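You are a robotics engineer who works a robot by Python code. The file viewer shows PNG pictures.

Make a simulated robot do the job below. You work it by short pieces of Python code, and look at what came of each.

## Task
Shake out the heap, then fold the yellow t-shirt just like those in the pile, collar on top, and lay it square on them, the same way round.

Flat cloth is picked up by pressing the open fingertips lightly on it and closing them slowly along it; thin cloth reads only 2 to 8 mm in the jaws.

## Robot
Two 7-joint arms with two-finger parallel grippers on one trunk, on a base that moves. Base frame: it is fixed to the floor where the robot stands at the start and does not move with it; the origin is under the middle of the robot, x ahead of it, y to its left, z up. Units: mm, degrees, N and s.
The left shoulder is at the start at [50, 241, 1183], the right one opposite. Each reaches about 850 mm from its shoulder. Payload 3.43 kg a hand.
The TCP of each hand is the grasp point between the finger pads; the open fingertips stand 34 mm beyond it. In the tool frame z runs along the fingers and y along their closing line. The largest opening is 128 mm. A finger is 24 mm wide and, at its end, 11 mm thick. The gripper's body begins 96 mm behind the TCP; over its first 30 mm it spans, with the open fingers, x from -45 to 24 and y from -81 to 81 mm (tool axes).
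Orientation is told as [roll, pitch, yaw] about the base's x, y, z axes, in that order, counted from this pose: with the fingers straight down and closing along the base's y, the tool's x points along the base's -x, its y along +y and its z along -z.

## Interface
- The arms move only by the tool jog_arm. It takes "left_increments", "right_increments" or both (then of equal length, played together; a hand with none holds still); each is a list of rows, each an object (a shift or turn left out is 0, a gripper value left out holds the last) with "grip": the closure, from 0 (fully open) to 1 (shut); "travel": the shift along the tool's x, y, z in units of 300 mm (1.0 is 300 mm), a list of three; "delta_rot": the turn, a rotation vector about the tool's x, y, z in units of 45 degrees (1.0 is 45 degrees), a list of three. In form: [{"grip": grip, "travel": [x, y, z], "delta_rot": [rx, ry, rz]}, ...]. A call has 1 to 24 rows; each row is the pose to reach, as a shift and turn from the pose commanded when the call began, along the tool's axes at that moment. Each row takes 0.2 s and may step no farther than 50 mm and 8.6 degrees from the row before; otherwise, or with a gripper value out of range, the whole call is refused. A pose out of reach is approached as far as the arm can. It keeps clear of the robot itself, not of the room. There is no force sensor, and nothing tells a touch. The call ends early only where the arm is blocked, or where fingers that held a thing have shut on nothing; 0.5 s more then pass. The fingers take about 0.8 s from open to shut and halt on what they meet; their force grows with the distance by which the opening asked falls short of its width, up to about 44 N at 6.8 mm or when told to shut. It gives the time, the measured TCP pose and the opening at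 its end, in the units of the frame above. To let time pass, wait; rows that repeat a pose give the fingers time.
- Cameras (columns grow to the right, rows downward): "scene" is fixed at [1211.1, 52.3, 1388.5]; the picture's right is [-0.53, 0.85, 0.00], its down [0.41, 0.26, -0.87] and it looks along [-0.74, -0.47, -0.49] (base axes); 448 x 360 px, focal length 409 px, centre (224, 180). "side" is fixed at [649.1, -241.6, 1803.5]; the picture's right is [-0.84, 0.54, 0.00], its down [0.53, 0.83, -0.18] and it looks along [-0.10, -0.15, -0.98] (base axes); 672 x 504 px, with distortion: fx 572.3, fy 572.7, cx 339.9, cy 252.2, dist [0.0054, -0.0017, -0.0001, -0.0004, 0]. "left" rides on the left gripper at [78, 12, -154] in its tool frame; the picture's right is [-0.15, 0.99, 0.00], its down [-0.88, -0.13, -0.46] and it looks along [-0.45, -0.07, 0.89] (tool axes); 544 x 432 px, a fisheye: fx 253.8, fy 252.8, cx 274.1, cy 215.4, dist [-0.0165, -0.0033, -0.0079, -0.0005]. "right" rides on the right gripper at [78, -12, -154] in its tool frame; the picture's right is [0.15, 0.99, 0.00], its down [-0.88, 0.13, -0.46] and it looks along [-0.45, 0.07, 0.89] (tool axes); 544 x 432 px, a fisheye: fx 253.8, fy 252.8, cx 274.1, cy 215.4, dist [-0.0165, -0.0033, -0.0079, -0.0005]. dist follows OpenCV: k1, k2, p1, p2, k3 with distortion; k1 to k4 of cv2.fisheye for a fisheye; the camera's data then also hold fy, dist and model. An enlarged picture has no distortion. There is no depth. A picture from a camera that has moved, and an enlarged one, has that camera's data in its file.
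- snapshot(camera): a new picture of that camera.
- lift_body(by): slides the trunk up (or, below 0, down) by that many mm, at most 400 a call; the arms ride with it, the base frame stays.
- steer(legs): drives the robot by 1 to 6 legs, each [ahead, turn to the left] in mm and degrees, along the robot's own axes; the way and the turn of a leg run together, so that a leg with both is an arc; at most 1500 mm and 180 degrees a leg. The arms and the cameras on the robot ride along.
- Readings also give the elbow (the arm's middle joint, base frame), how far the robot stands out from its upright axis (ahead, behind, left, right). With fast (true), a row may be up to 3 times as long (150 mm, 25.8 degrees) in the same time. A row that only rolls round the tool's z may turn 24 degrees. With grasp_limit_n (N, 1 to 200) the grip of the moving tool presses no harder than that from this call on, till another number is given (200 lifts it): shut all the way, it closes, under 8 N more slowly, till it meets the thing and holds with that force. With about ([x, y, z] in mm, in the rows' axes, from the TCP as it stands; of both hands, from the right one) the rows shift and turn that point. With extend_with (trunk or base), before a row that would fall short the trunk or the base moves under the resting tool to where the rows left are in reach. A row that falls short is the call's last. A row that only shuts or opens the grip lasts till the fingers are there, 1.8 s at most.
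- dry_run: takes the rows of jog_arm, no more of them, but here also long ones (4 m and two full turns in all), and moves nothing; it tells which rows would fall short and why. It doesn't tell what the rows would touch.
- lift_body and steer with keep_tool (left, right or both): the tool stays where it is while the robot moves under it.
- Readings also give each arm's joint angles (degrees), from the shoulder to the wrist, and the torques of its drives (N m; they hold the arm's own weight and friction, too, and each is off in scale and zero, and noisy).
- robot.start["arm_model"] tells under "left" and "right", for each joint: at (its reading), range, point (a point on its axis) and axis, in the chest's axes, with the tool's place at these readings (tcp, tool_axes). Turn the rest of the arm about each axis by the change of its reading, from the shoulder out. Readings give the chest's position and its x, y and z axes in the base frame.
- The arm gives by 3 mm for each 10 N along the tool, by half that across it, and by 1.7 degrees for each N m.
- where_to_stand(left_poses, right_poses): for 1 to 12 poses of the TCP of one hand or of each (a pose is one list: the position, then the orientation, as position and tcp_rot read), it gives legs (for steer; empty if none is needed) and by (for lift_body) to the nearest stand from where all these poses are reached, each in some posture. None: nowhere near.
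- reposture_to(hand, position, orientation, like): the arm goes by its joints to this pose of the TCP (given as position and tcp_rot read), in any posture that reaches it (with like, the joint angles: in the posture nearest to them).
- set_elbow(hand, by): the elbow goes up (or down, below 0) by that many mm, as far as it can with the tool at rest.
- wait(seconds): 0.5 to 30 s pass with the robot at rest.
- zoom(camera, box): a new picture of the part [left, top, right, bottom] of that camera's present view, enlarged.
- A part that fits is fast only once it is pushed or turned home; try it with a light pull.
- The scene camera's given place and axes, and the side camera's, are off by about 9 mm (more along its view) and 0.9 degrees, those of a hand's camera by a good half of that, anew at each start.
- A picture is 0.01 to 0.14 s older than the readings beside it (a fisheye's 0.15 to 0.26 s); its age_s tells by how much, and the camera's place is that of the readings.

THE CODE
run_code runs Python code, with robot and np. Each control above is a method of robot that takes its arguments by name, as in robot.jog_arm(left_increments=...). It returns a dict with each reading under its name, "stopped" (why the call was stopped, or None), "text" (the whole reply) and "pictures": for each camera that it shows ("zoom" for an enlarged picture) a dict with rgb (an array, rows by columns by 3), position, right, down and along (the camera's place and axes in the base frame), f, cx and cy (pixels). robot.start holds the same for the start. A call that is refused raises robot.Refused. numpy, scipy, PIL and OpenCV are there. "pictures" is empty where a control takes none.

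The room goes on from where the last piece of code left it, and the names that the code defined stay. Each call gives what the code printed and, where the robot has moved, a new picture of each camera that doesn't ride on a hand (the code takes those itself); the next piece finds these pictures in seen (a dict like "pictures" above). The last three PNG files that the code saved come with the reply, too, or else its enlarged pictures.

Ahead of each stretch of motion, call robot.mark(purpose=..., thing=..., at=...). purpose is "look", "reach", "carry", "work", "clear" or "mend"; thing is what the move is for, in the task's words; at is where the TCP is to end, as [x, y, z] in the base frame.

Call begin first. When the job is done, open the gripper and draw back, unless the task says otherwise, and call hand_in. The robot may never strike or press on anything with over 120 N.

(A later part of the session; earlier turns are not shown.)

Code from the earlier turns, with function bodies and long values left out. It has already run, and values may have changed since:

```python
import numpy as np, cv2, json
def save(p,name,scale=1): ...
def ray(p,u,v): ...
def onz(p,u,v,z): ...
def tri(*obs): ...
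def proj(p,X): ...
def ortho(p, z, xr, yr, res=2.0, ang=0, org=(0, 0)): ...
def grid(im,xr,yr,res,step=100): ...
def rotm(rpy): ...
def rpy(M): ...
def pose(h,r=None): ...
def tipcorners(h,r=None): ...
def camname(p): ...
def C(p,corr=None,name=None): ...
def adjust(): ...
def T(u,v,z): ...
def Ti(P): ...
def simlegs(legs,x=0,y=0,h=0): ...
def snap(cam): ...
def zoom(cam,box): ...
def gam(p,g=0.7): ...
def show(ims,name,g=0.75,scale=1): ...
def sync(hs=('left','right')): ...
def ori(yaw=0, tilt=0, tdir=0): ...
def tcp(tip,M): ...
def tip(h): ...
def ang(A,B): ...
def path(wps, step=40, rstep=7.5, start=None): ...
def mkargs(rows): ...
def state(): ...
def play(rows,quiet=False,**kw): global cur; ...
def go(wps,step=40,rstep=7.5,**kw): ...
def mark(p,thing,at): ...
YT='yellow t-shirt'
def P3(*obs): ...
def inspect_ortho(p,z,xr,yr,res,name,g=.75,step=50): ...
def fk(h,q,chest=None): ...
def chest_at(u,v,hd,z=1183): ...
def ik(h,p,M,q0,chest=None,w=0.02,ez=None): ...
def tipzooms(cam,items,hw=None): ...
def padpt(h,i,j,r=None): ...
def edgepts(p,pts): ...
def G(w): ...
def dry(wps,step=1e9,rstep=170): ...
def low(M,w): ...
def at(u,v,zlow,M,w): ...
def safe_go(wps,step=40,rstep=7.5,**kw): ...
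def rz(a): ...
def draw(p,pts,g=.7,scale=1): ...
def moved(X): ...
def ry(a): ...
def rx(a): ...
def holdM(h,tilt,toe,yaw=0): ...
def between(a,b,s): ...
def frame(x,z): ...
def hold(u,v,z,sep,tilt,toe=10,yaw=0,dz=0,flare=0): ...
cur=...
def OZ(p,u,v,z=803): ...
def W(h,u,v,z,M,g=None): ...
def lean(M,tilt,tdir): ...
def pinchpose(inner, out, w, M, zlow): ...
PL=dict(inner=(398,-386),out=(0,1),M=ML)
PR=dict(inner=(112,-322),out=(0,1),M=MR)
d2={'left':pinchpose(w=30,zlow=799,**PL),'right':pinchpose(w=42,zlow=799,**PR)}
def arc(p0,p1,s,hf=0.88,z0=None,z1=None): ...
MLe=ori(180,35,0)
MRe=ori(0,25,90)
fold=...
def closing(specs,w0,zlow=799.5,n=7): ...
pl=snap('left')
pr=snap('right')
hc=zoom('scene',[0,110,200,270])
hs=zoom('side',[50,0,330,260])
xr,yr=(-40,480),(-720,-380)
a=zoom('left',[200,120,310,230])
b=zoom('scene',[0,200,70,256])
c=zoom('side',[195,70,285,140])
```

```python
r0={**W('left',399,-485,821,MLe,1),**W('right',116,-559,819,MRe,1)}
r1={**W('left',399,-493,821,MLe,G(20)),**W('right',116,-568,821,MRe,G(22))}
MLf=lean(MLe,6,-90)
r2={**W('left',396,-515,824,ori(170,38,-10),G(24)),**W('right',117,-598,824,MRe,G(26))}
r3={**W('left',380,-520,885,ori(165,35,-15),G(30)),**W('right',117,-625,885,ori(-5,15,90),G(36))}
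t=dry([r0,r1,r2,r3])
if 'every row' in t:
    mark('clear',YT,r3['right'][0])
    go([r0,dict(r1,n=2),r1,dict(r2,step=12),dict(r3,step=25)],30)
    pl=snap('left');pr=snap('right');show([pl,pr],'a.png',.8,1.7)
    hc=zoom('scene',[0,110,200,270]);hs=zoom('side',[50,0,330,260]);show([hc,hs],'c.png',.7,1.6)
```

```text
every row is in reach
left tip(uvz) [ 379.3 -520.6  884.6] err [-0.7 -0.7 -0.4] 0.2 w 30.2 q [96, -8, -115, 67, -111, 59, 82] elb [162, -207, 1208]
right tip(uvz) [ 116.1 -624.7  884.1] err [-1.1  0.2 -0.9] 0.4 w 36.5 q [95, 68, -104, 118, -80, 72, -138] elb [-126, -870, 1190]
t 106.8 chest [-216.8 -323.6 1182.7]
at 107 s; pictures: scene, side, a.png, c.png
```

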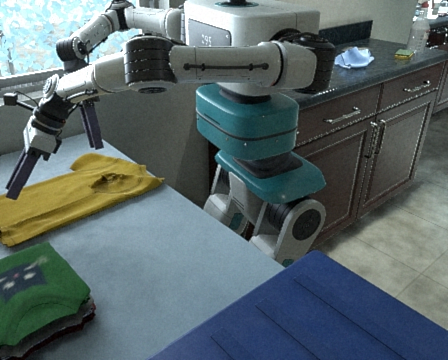

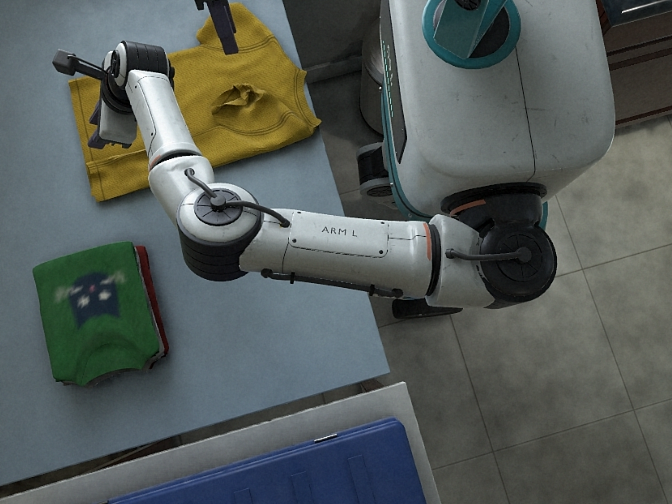

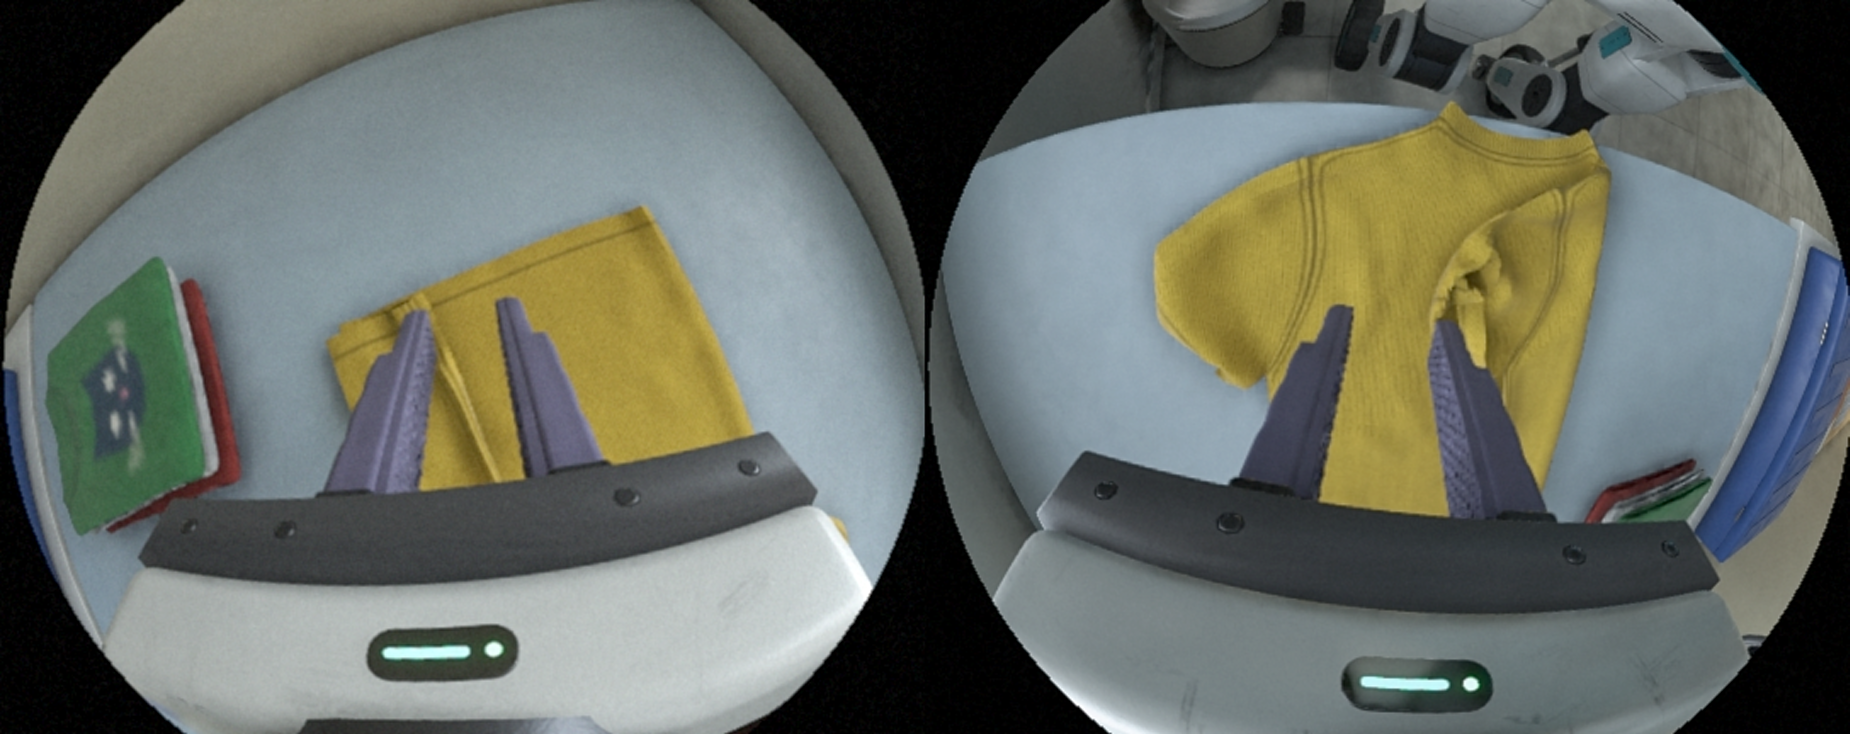

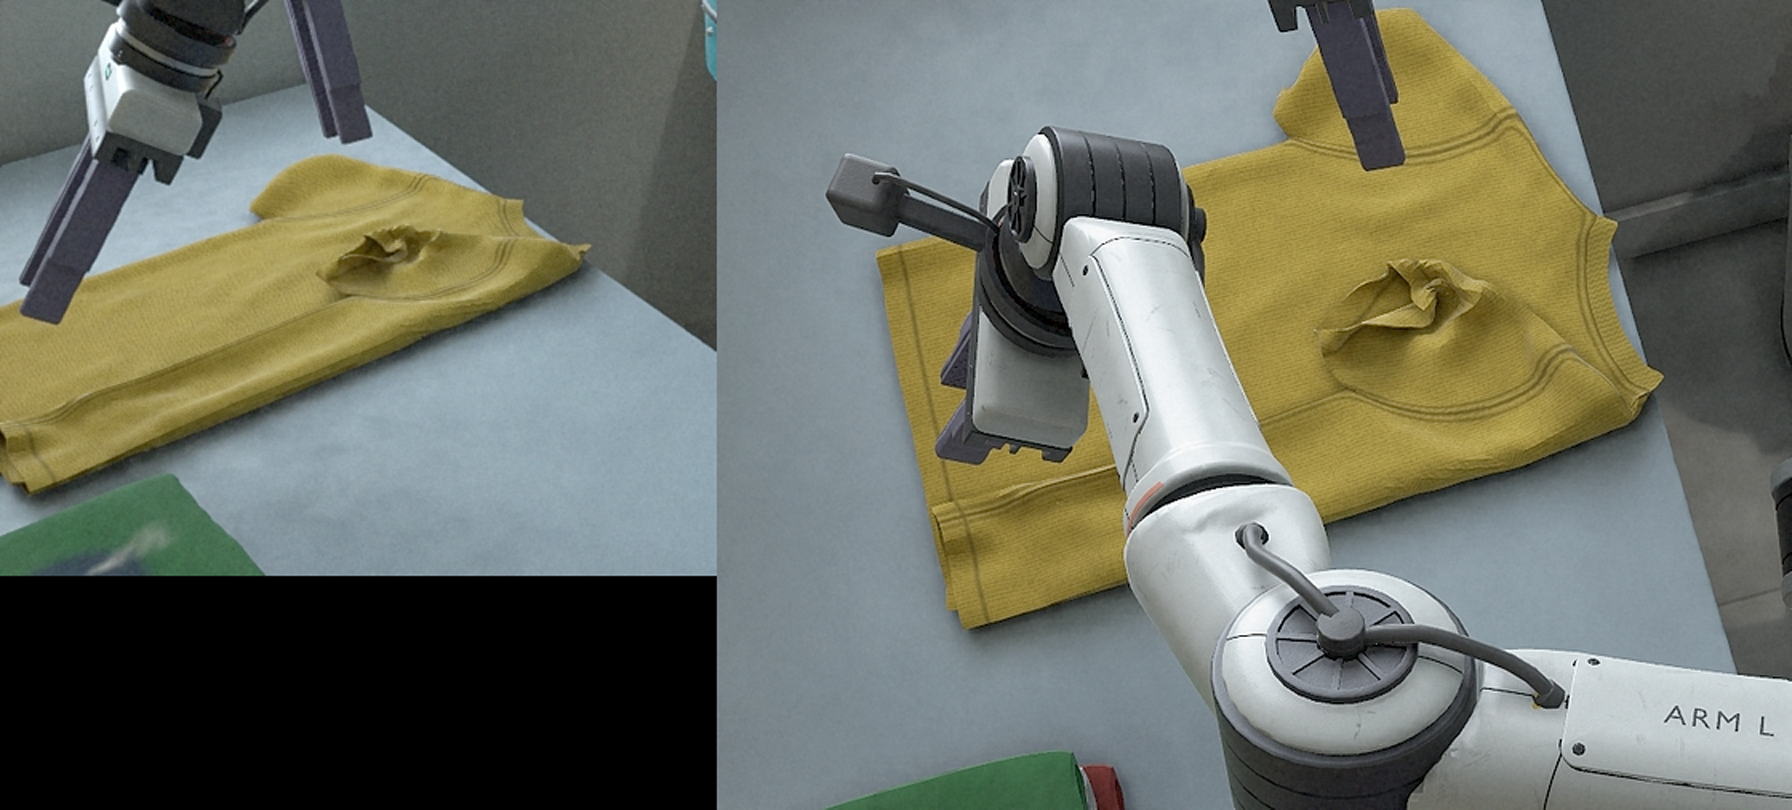

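```python
a=zoom('side',[200,65,280,130]);b=zoom('scene',[80,160,140,205]);c=zoom('right',[280,120,370,230]);show([a,b,c],'a.png',.8,1.15)
d=zoom('scene',[0,205,60,253]);e=zoom('left',[185,150,285,250]);f=zoom('side',[80,150,140,205]);show([d,e,f],'b.png',.8,1.15)
zs1,zs2,zs3=a,b,c
g=zoom('right',[125,100,235,240]);show([inspect_ortho(g,808,(20,220),(-800,-640),.25,None,step=20),inspect_ortho(hs,808,(20,220),(-800,-640),.25,None,step=20)],'c.png')
```

```text
at 107 s; pictures: a.png, b.png, c.png
```

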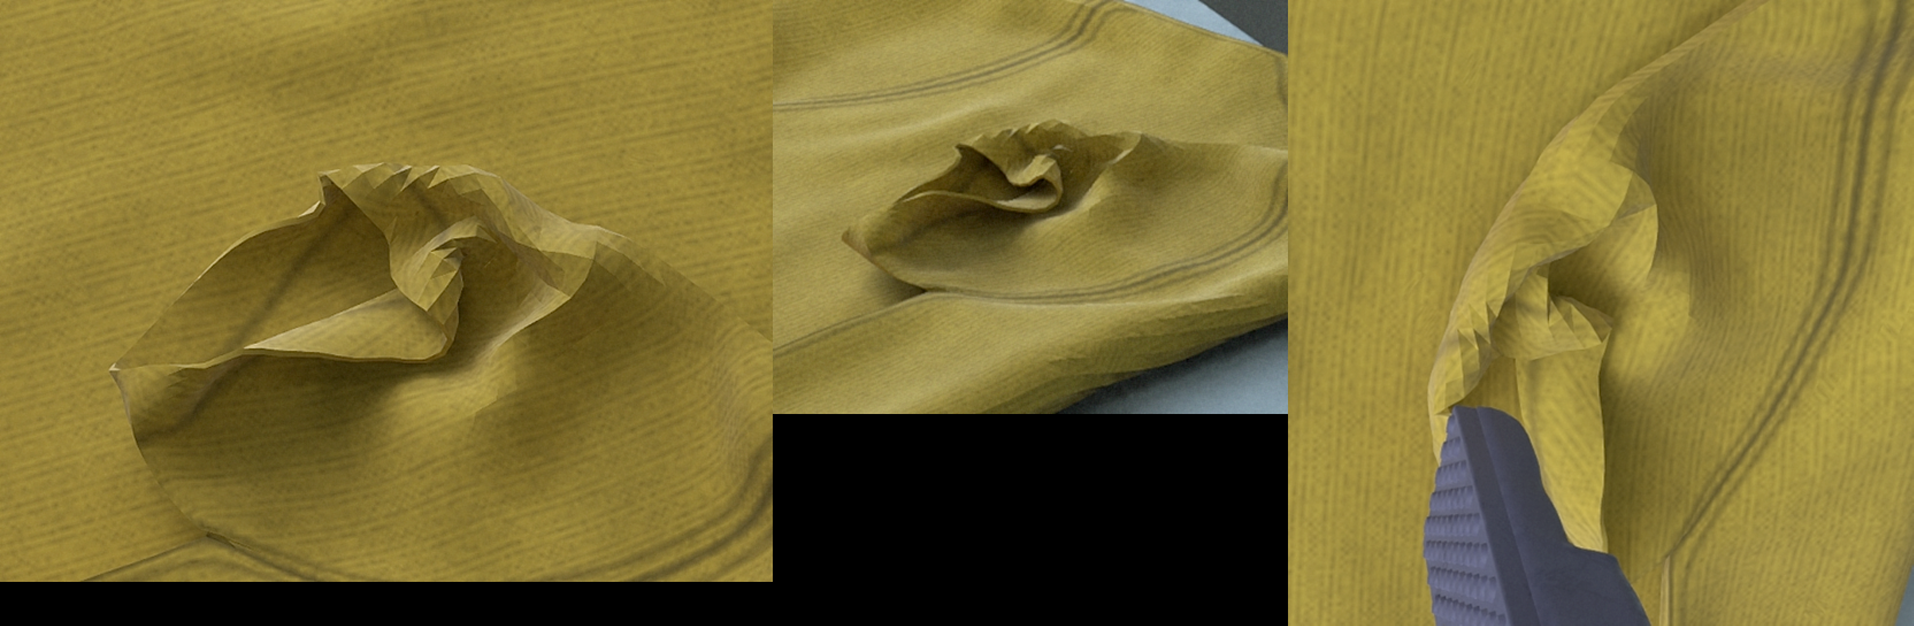

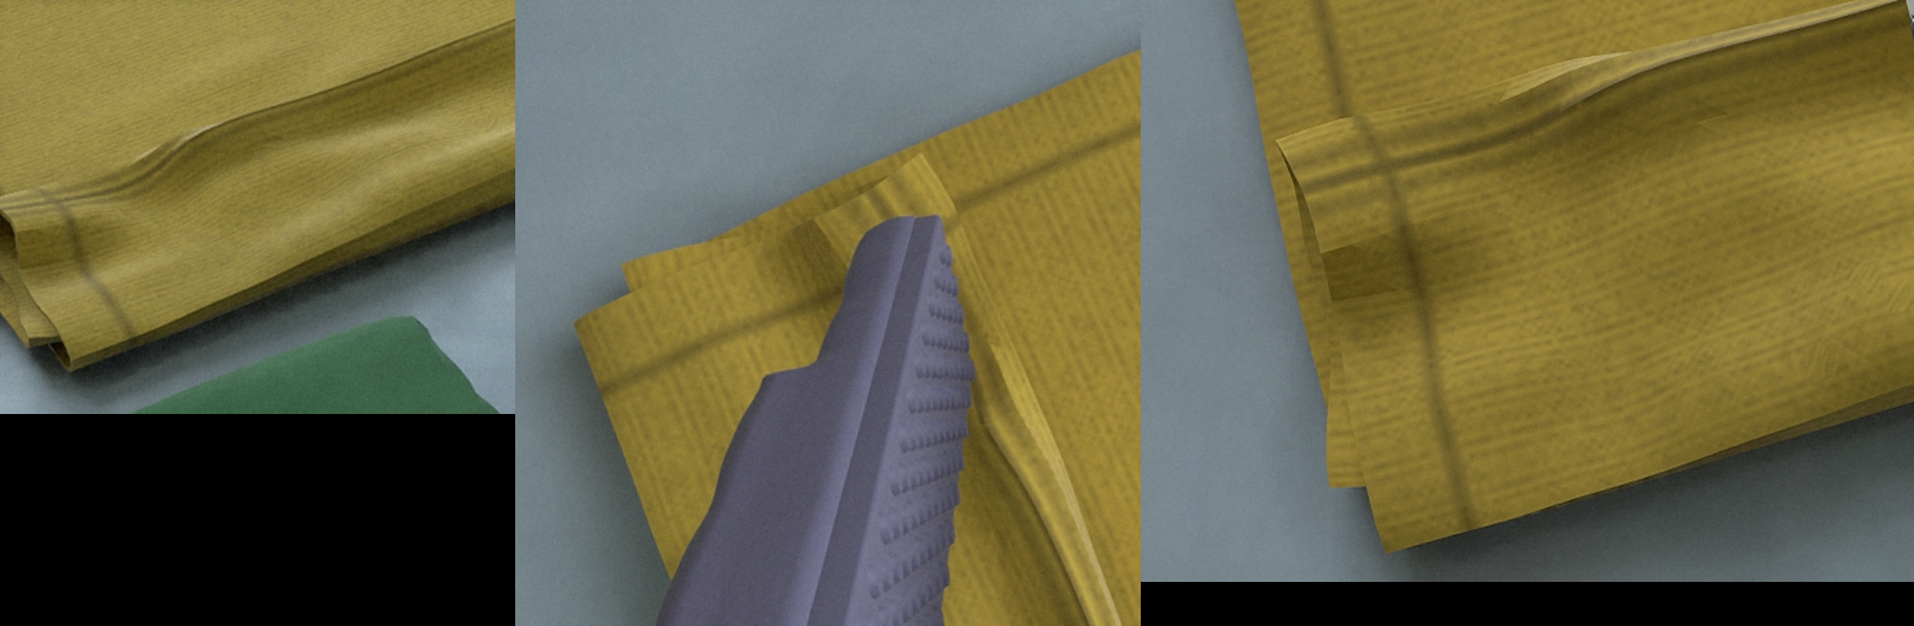

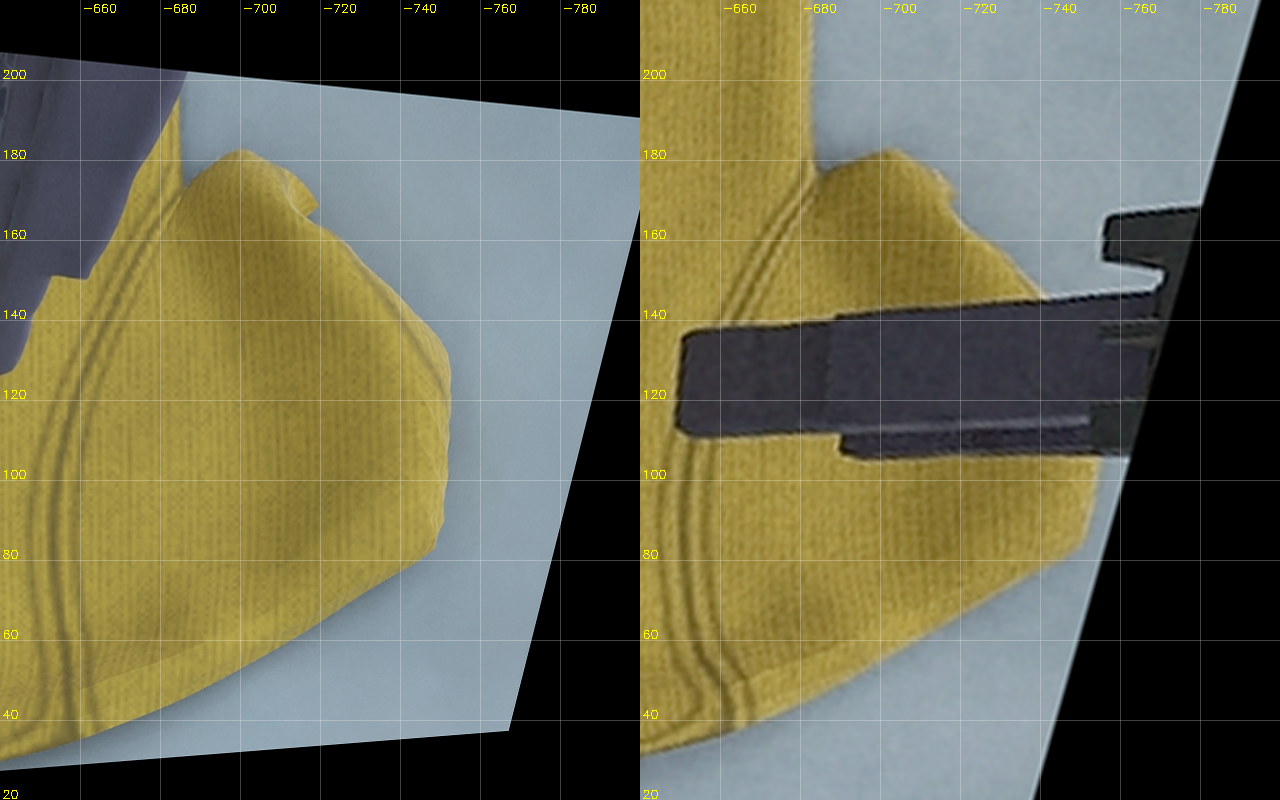

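```python
k=1.15
print(P3((zs1,325/k,177/k),(zs2,(958-773)/k,146/k)),P3((zs1,112/k,369/k),(zs2,(843-773)/k,238/k)),P3((zs1,445/k,355/k),(zs2,(1056-773)/k,206/k)),P3((zs1,595/k,245/k),(zs2,(1138-773)/k,136/k)),P3((zs1,208/k,537/k),(zs2,(930-773)/k,292/k)),sep='\n')
print('hem curl',P3((f,(1277-1141)/k,140/k),(e,(921-515)/k,155/k)),P3((f,(1322-1141)/k,252/k),(e,(813-515)/k,217/k),(d,22/k,263/k)),P3((f,(1388-1141)/k,551/k),(e,(575-515)/k,323/k),(d,72/k,368/k)),sep='\n')
show([inspect_ortho(zs1,815,(50,200),(-590,-470),.2,None,step=10),inspect_ortho(f,812,(330,450),(-530,-420),.2,None,step=10)],'a.png')
```

```text
(array([ 135.3, -578.7,  822.3]), array([0.7, 0.7]))
(array([ 187.9, -550.4,  820.3]), array([0.5, 0.5]))
(array([ 121.5, -539. ,  812. ]), array([0.3, 0.3]))
(array([  85.2, -550. ,  820.3]), array([0.5, 0.5]))
(array([ 177.8, -511.8,  814.5]), array([0.6, 0.6]))
hem curl
(array([ 428.8, -503.6,  820. ]), array([0.2, 0.2]))
(array([ 426.5, -481.4,  814.2]), array([2.8, 1.7, 2.7]))
(array([ 427.8, -429.9,  810.1]), array([0.5, 0.5, 0.8]))
at 107 s; pictures: a.png
```

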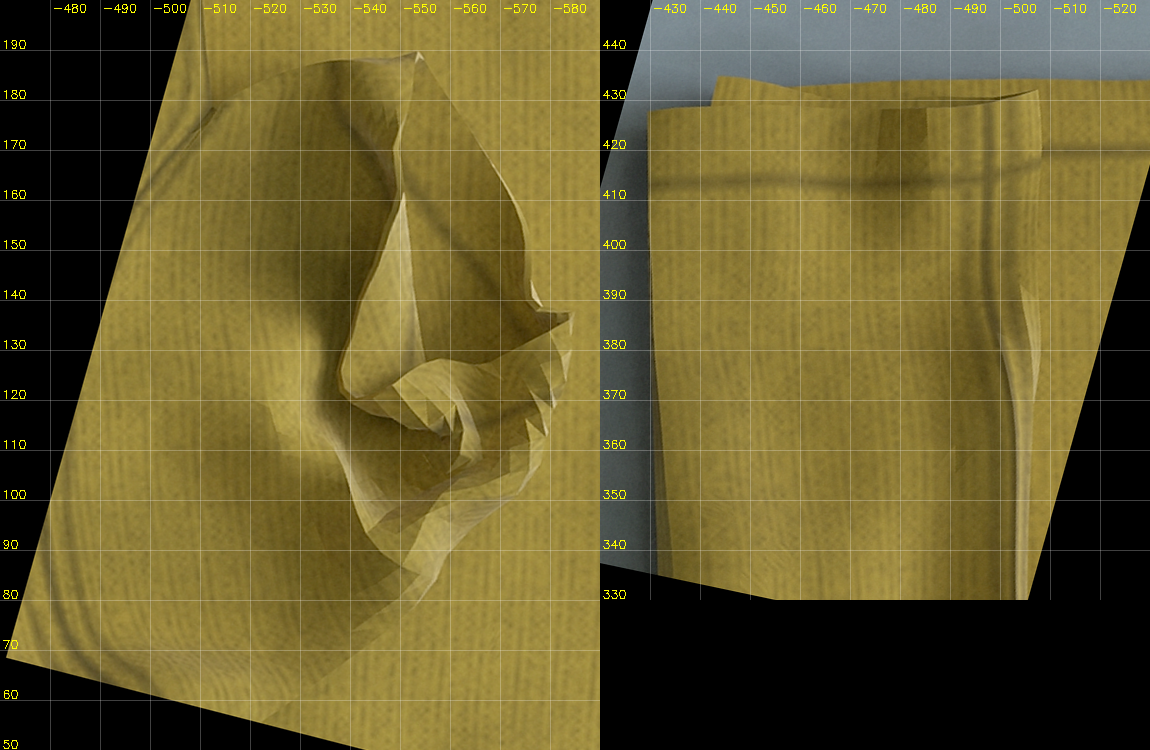

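```python
def spread(u,vpin,w,zlow,sgn=1,yaw=0,dh=3.5):
    # pin finger on the sgn side (+v for 1), its pad at vpin; the other pad w further on
    a=np.degrees(np.arcsin(dh/(w+11)));M=lean(ori(yaw,0,0),a,-90*sgn)
    return (at(u,vpin-sgn*w/2,zlow,M,w),M,G(w))
s0={'right':spread(118,-508,8,845)};s1={'right':spread(118,-508,8,815)};s2={'right':spread(118,-508,8,804.5)}
sw=[{'right':spread(118,-508,w,804.5)} for w in (15,23,31,39,47,55,63,71,79,87,94,94)]
s3={'right':spread(118,-512,94,870)}
t=dry([s0,s1,s2,sw[-1],s3])
if 'every row' in t:
    mark('work',YT,s2['right'][0])
    go([dict(s0,n=5),dict(s1,step=16),dict(s2,step=6)],30)
    go(sw,30)
    mark('clear',YT,s3['right'][0])
    go([s3],25)
    a=zoom('side',[190,50,290,135]);b=zoom('scene',[70,150,150,210]);c=zoom('right',[200,80,350,240]);show([a,b,c],'a.png',.8,1.15)
```

```text
every row is in reach
left tip(uvz) [ 379.9 -520.   884.9] err [-0.2 -0.2 -0.2] 0.3 w 30.2 q [96, -8, -115, 67, -111, 59, 82] elb [162, -207, 1208]
right tip(uvz) [ 117.4 -510.8  807.6] err [-0.6  1.1  0.3] 0.2 w 8.0 q [90, 26, -112, 115, -101, 81, -99] elb [53, -737, 1176]
t 108.8 chest [-216.8 -323.5 1183.4]
left tip(uvz) [ 379.9 -519.9  885. ] err [-0.2 -0.1 -0.1] 0.3 w 30.2 q [96, -8, -115, 67, -111, 59, 82] elb [162, -207, 1208]
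right tip(uvz) [ 117.2 -553.2  806.3] err [-0.8  1.5 -0.1] 0.4 w 93.9 q [90, 42, -111, 119, -102, 73, -111] elb [-4, -803, 1175]
t 111.4 chest [-217.  -323.4 1183.3]
left tip(uvz) [ 380.  -520.1  884.9] err [-0.1 -0.3 -0.2] 0.3 w 30.2 q [96, -8, -115, 67, -111, 59, 82] elb [162, -207, 1208]
right tip(uvz) [ 117.1 -558.6  871.7] err [-0.9  0.4 -0.2] 0.0 w 93.7 q [98, 45, -107, 122, -92, 79, -113] elb [-15, -811, 1210]
t 112.6 chest [-216.8 -323.6 1183.1]
at 113 s; pictures: scene, side, a.png
```

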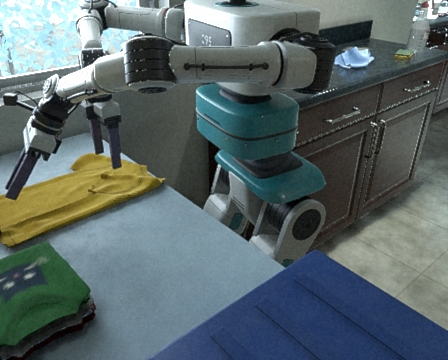

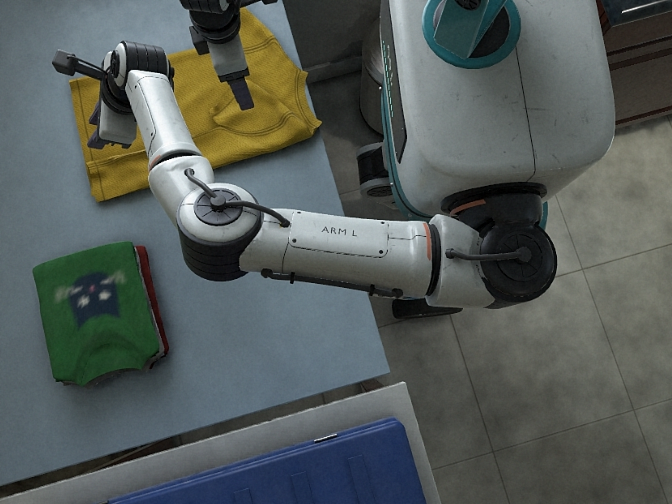

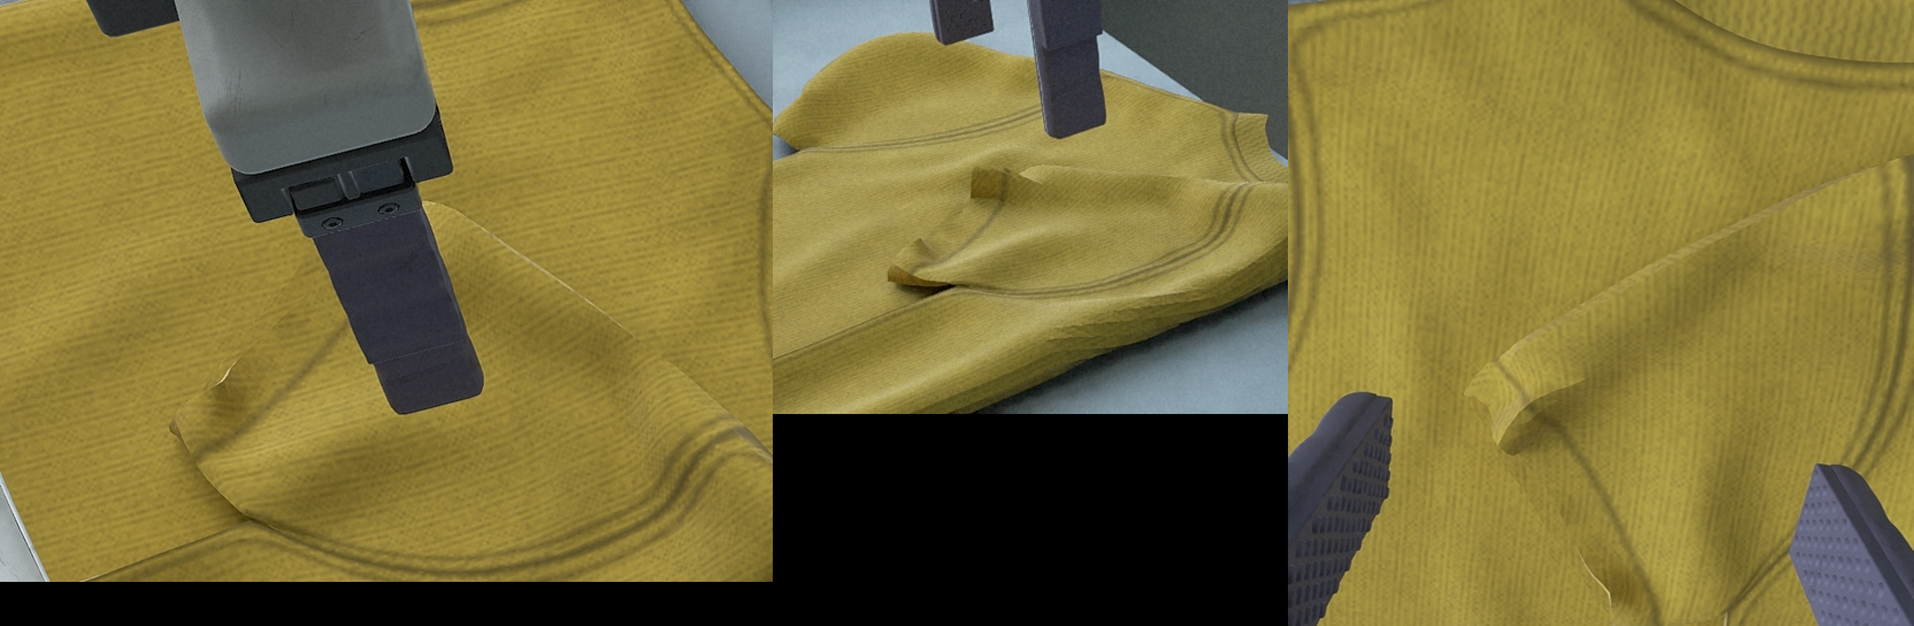

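```python
for hd in (-32,-38,-44):
  for tl,yw in ((30,0),(30,-15),(25,-25)):
    ch=chest_at(-215.4,-320.3,hd);out=[]
    M=ori(180+yw,tl,yw);q=np.array(cur['left_joint angles'])
    for p in ((403,-672,806),(403,-560,820)):
        q,e,el=ik('left',tcp(T(*p),M),M,q,ch);out.append((q.round().astype(int).tolist(),round(e,1)))
    print(hd,tl,yw,out)
  q=np.array(cur['right_joint angles']);out=[]
  for p,M in (((105,-748,802),ori(0,3,90)),((105,-615,910),ori(0,0,0)),((105,-500,820),ori(0,8,-90))):
        q,e,el=ik('right',tcp(T(*p),M),M,q,ch);out.append((q.round().astype(int).tolist(),round(e,1),el.round().tolist()))
  print('   R',out)
```

```text
-32 30 0 [([75, -21, -93, 11, -125, 64, 74], np.float64(15.4)), ([80, 11, -98, 64, -126, 77, 94], np.float64(0.0))]
-32 30 -15 [([79, -14, -109, 24, -108, 59, 66], np.float64(0.1)), ([87, 16, -110, 73, -119, 64, 87], np.float64(0.0))]
-32 25 -25 [([79, -12, -105, 22, -101, 58, 48], np.float64(0.1)), ([86, 19, -107, 71, -112, 61, 69], np.float64(0.0))]
   R [([86, 37, -105, 87, -89, 72, -162], np.float64(0.0), [-173.0, -834.0, 1161.0]), ([98, 27, -100, 103, -84, 82, -137], np.float64(0.0), [-125.0, -805.0, 1221.0]), ([90, 3, -107, 99, -97, 80, -115], np.float64(0.0), [-36.0, -713.0, 1176.0])]
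-38 30 0 [([79, -12, -110, 21, -108, 66, 81], np.float64(0.1)), ([88, 19, -111, 73, -117, 72, 103], np.float64(0.0))]
-38 30 -15 [([84, 1, -113, 44, -109, 60, 79], np.float64(0.0)), ([89, 25, -113, 81, -120, 64, 93], np.float64(0.0))]
-38 25 -25 [([84, 4, -110, 43, -103, 58, 62], np.float64(0.0)), ([89, 28, -110, 80, -113, 60, 75], np.float64(0.0))]
   R [([85, 28, -103, 79, -88, 73, -166], np.float64(0.0), [-179.0, -814.0, 1155.0]), ([97, 18, -99, 97, -84, 82, -141], np.float64(0.0), [-138.0, -787.0, 1218.0]), ([89, -4, -106, 94, -96, 81, -120], np.float64(0.0), [-58.0, -701.0, 1172.0])]
-44 30 0 [([84, 3, -114, 43, -108, 68, 94], np.float64(0.0)), ([90, 28, -114, 82, -118, 73, 108], np.float64(0.0))]
-44 30 -15 [([87, 12, -115, 57, -111, 61, 87], np.float64(0.0)), ([91, 34, -115, 89, -122, 65, 97], np.float64(0.0))]
-44 25 -25 [([87, 15, -113, 56, -104, 58, 70], np.float64(0.0)), ([91, 38, -113, 87, -115, 61, 80], np.float64(0.0))]
   R [([83, 18, -100, 72, -90, 76, -170], np.float64(2.6), [-187.0, -792.0, 1143.0]), ([95, 11, -97, 90, -85, 84, -145], np.float64(0.0), [-152.0, -769.0, 1208.0]), ([87, -10, -104, 88, -98, 83, -125], np.float64(0.0), [-81.0, -687.0, 1161.0])]
at 113 s; pictures: none, as the robot has not moved
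```

```python
ML=ori(168,30,-12);MR=ori(-4,0,0)
mark('reach',YT,tcp(T(390,-665,880),ML))
cur=robot.steer(legs=[[0,-28]],keep_tool='both')
print(cur['stopped'],cur['robot x, y, heading']);state();sync()
b2={**W('left',385,-665,875,ML,G(36)),**W('right',108,-742,880,MR,G(46))}
if safe_go([b2],35):
    pl=snap('left');pr=snap('right')
    zr=zoom('right',[200,90,330,230]);zl_=zoom('left',[220,130,340,240])
    a=inspect_ortho(zr,808,(20,200),(-790,-630),.25,None,step=20);b=inspect_ortho(zl_,803,(320,470),(-730,-600),.25,None,step=10)
    show([a,b],'b.png',scale=1.2);show([pl,pr],'a.png',.8,1.5)
```

```text
None [285.8, -419.9, -55.4]
left tip(uvz) [ 380.8 -519.4  884.7] err [ 0.8  0.7 -0.3] 0.1 w 30.2 q [106, 30, -125, 102, -120, 65, 106] elb [270, -217, 1248]
right tip(uvz) [ 117.3 -558.5  871.1] err [-0.5  0.4 -0.8] 0.3 w 93.7 q [94, 8, -102, 94, -87, 79, -132] elb [-95, -753, 1203]
t 117.3 chest [-216.6 -323.4 1183.2]
left tip(uvz) [ 384.2 -665.1  875.2] err [-0.8  0.   0.2] 0.2 w 36.3 q [94, 4, -116, 57, -104, 66, 87] elb [219, -351, 1198]
right tip(uvz) [ 107.7 -742.4  879.8] err [-0.3 -0.4 -0.2] 0.0 w 46.0 q [94, 28, -102, 85, -86, 80, -157] elb [-179, -818, 1199]
t 119.2 chest [-216.8 -323.8 1183.2]
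at 119 s; pictures: scene, side, b.png, a.png
```

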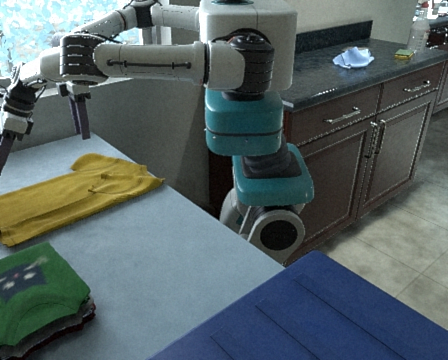

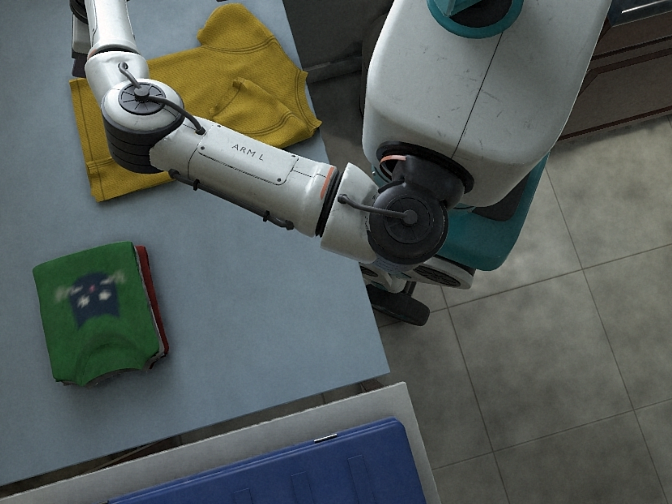

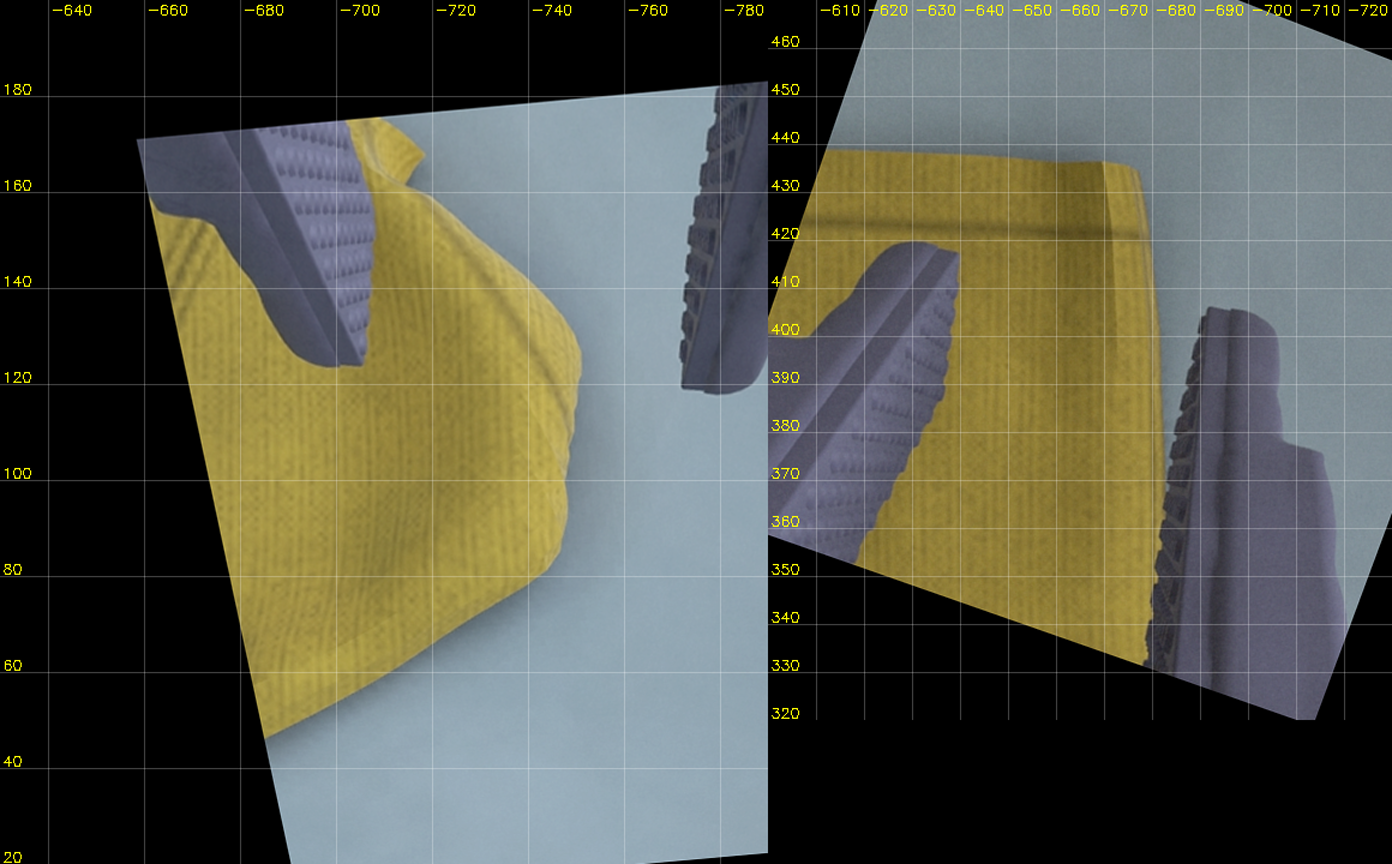

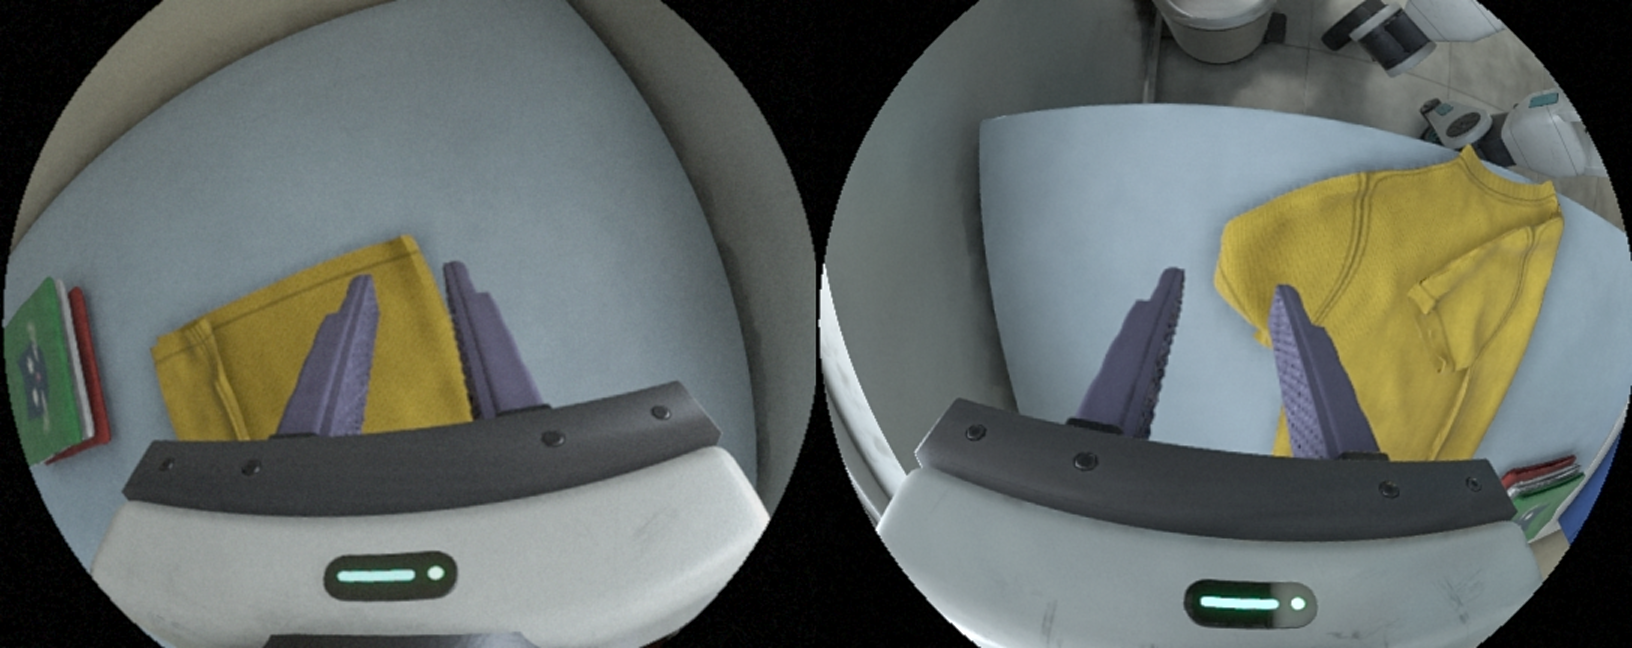

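```python
ML=lean(ori(168,28,-12),3,78);MR=lean(ori(-4,0,0),3,86)
o12=(-np.sin(np.radians(12)),-np.cos(np.radians(12)));o4=(-np.sin(np.radians(4)),-np.cos(np.radians(4)))
PL=dict(inner=(410,-656),out=o12,M=ML);PR=dict(inner=(108,-727),out=o4,M=MR)
def two(zl,zr,wl=36,wr=40): return {'left':pinchpose(w=wl,zlow=zl,**PL),'right':pinchpose(w=wr,zlow=zr,**PR)}
d0,d1,d2=two(850,855),two(814,820),two(799.5,799.5)
MLe=ori(172,36,-40);MRe=ori(0,8,-90)
fold=[{**W('left',*arc((410,-657.5,806),(408,-547,821),s),between(ML,MLe,s),1),**W('right',*arc((108,-728.5,802),(104,-493,822),s),between(MR,MRe,s),1)} for s in np.linspace(0,1,13)[1:]]
t=dry([d0,d1,d2]+fold)
if 'every row' in t:
    mark('reach',YT,d2['left'][0])
    go([d0,dict(d1,step=18),dict(d2,step=7)],30)
    a0_=zoom('left',[235,140,335,240]);b0_=zoom('right',[225,140,325,240])
    mark('work',YT,d2['left'][0])
    go(closing({'left':PL,'right':PR},{'left':36,'right':40},n=6))
    a=zoom('left',[235,140,335,240]);b=zoom('right',[225,140,325,240])
    show([a0_,b0_],'a.png',.8,1.1);show([a,b],'b.png',.8,1.1)
```

```text
every row is in reach
left tip(uvz) [ 405.8 -673.7  807.2] err [-0.4 -0.   0.6] 0.1 w 36.3 q [82, -7, -116, 29, -101, 62, 71] elb [176, -392, 1134]
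right tip(uvz) [ 107.  -747.2  803.2] err [ 0.3 -0.4  2. ] 0.2 w 40.1 q [86, 27, -105, 79, -87, 72, -162] elb [-177, -816, 1159]
t 120.8 chest [-217.2 -323.2 1184. ]
left tip(uvz) [ 408.9 -658.2  807.6] err [-0.9 -0.7  1.7] 0.1 w 2.5 q [84, -2, -116, 38, -102, 62, 76] elb [196, -374, 1145]
right tip(uvz) [ 108.8 -729.8  803.8] err [ 0.7 -1.2  3.7] 0.5 w 2.5 q [86, 26, -105, 82, -88, 72, -159] elb [-172, -814, 1160]
t 122.3 chest [-217.5 -323.1 1183.9]
at 122 s; pictures: scene, side, a.png, b.png
```

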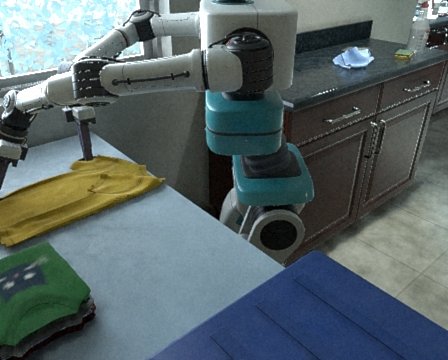

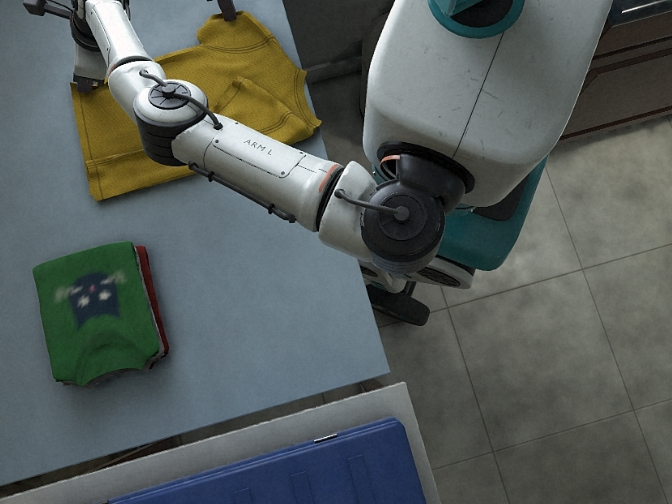

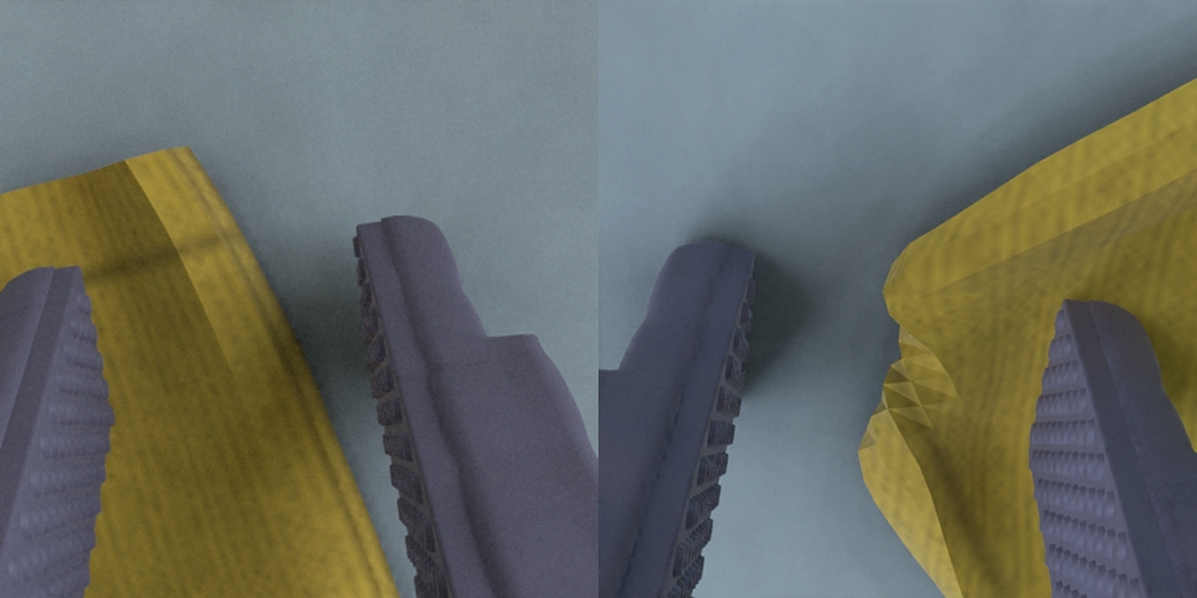

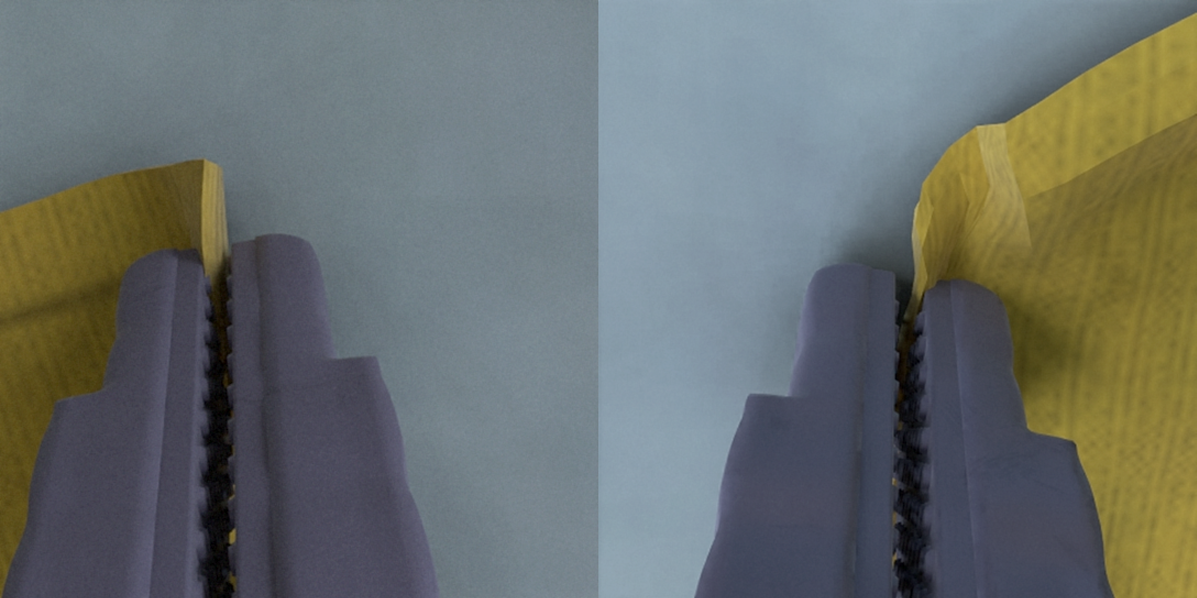

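```python
mark('work',YT,fold[-1]['right'][0])
go(fold,30)
pl=snap('left');pr=snap('right')
hc=zoom('scene',[0,110,200,270]);hs=zoom('side',[50,0,330,260]);show([hc,hs],'c.png',.7,1.6)
xr,yr=(-40,480),(-700,-380)
a=inspect_ortho(hs,805,xr,yr,.6,None);b=inspect_ortho(pr,805,xr,yr,.6,None);c=inspect_ortho(pl,805,xr,yr,.6,None)
show([a,b,c],'a.png')
```

```text
left tip(uvz) [ 407.8 -547.3  820.9] err [-0.3 -0.4 -0.1] 0.2 w 2.5 q [93, 37, -122, 94, -131, 45, 112] elb [281, -184, 1188]
right tip(uvz) [ 103.9 -492.6  822.2] err [-0.1  0.3  0.2] 0.2 w 2.5 q [92, -6, -108, 93, -93, 78, -118] elb [-53, -694, 1186]
t 126.4 chest [-216.9 -323.6 1183.5]
at 127 s; pictures: scene, side, c.png, a.png
```

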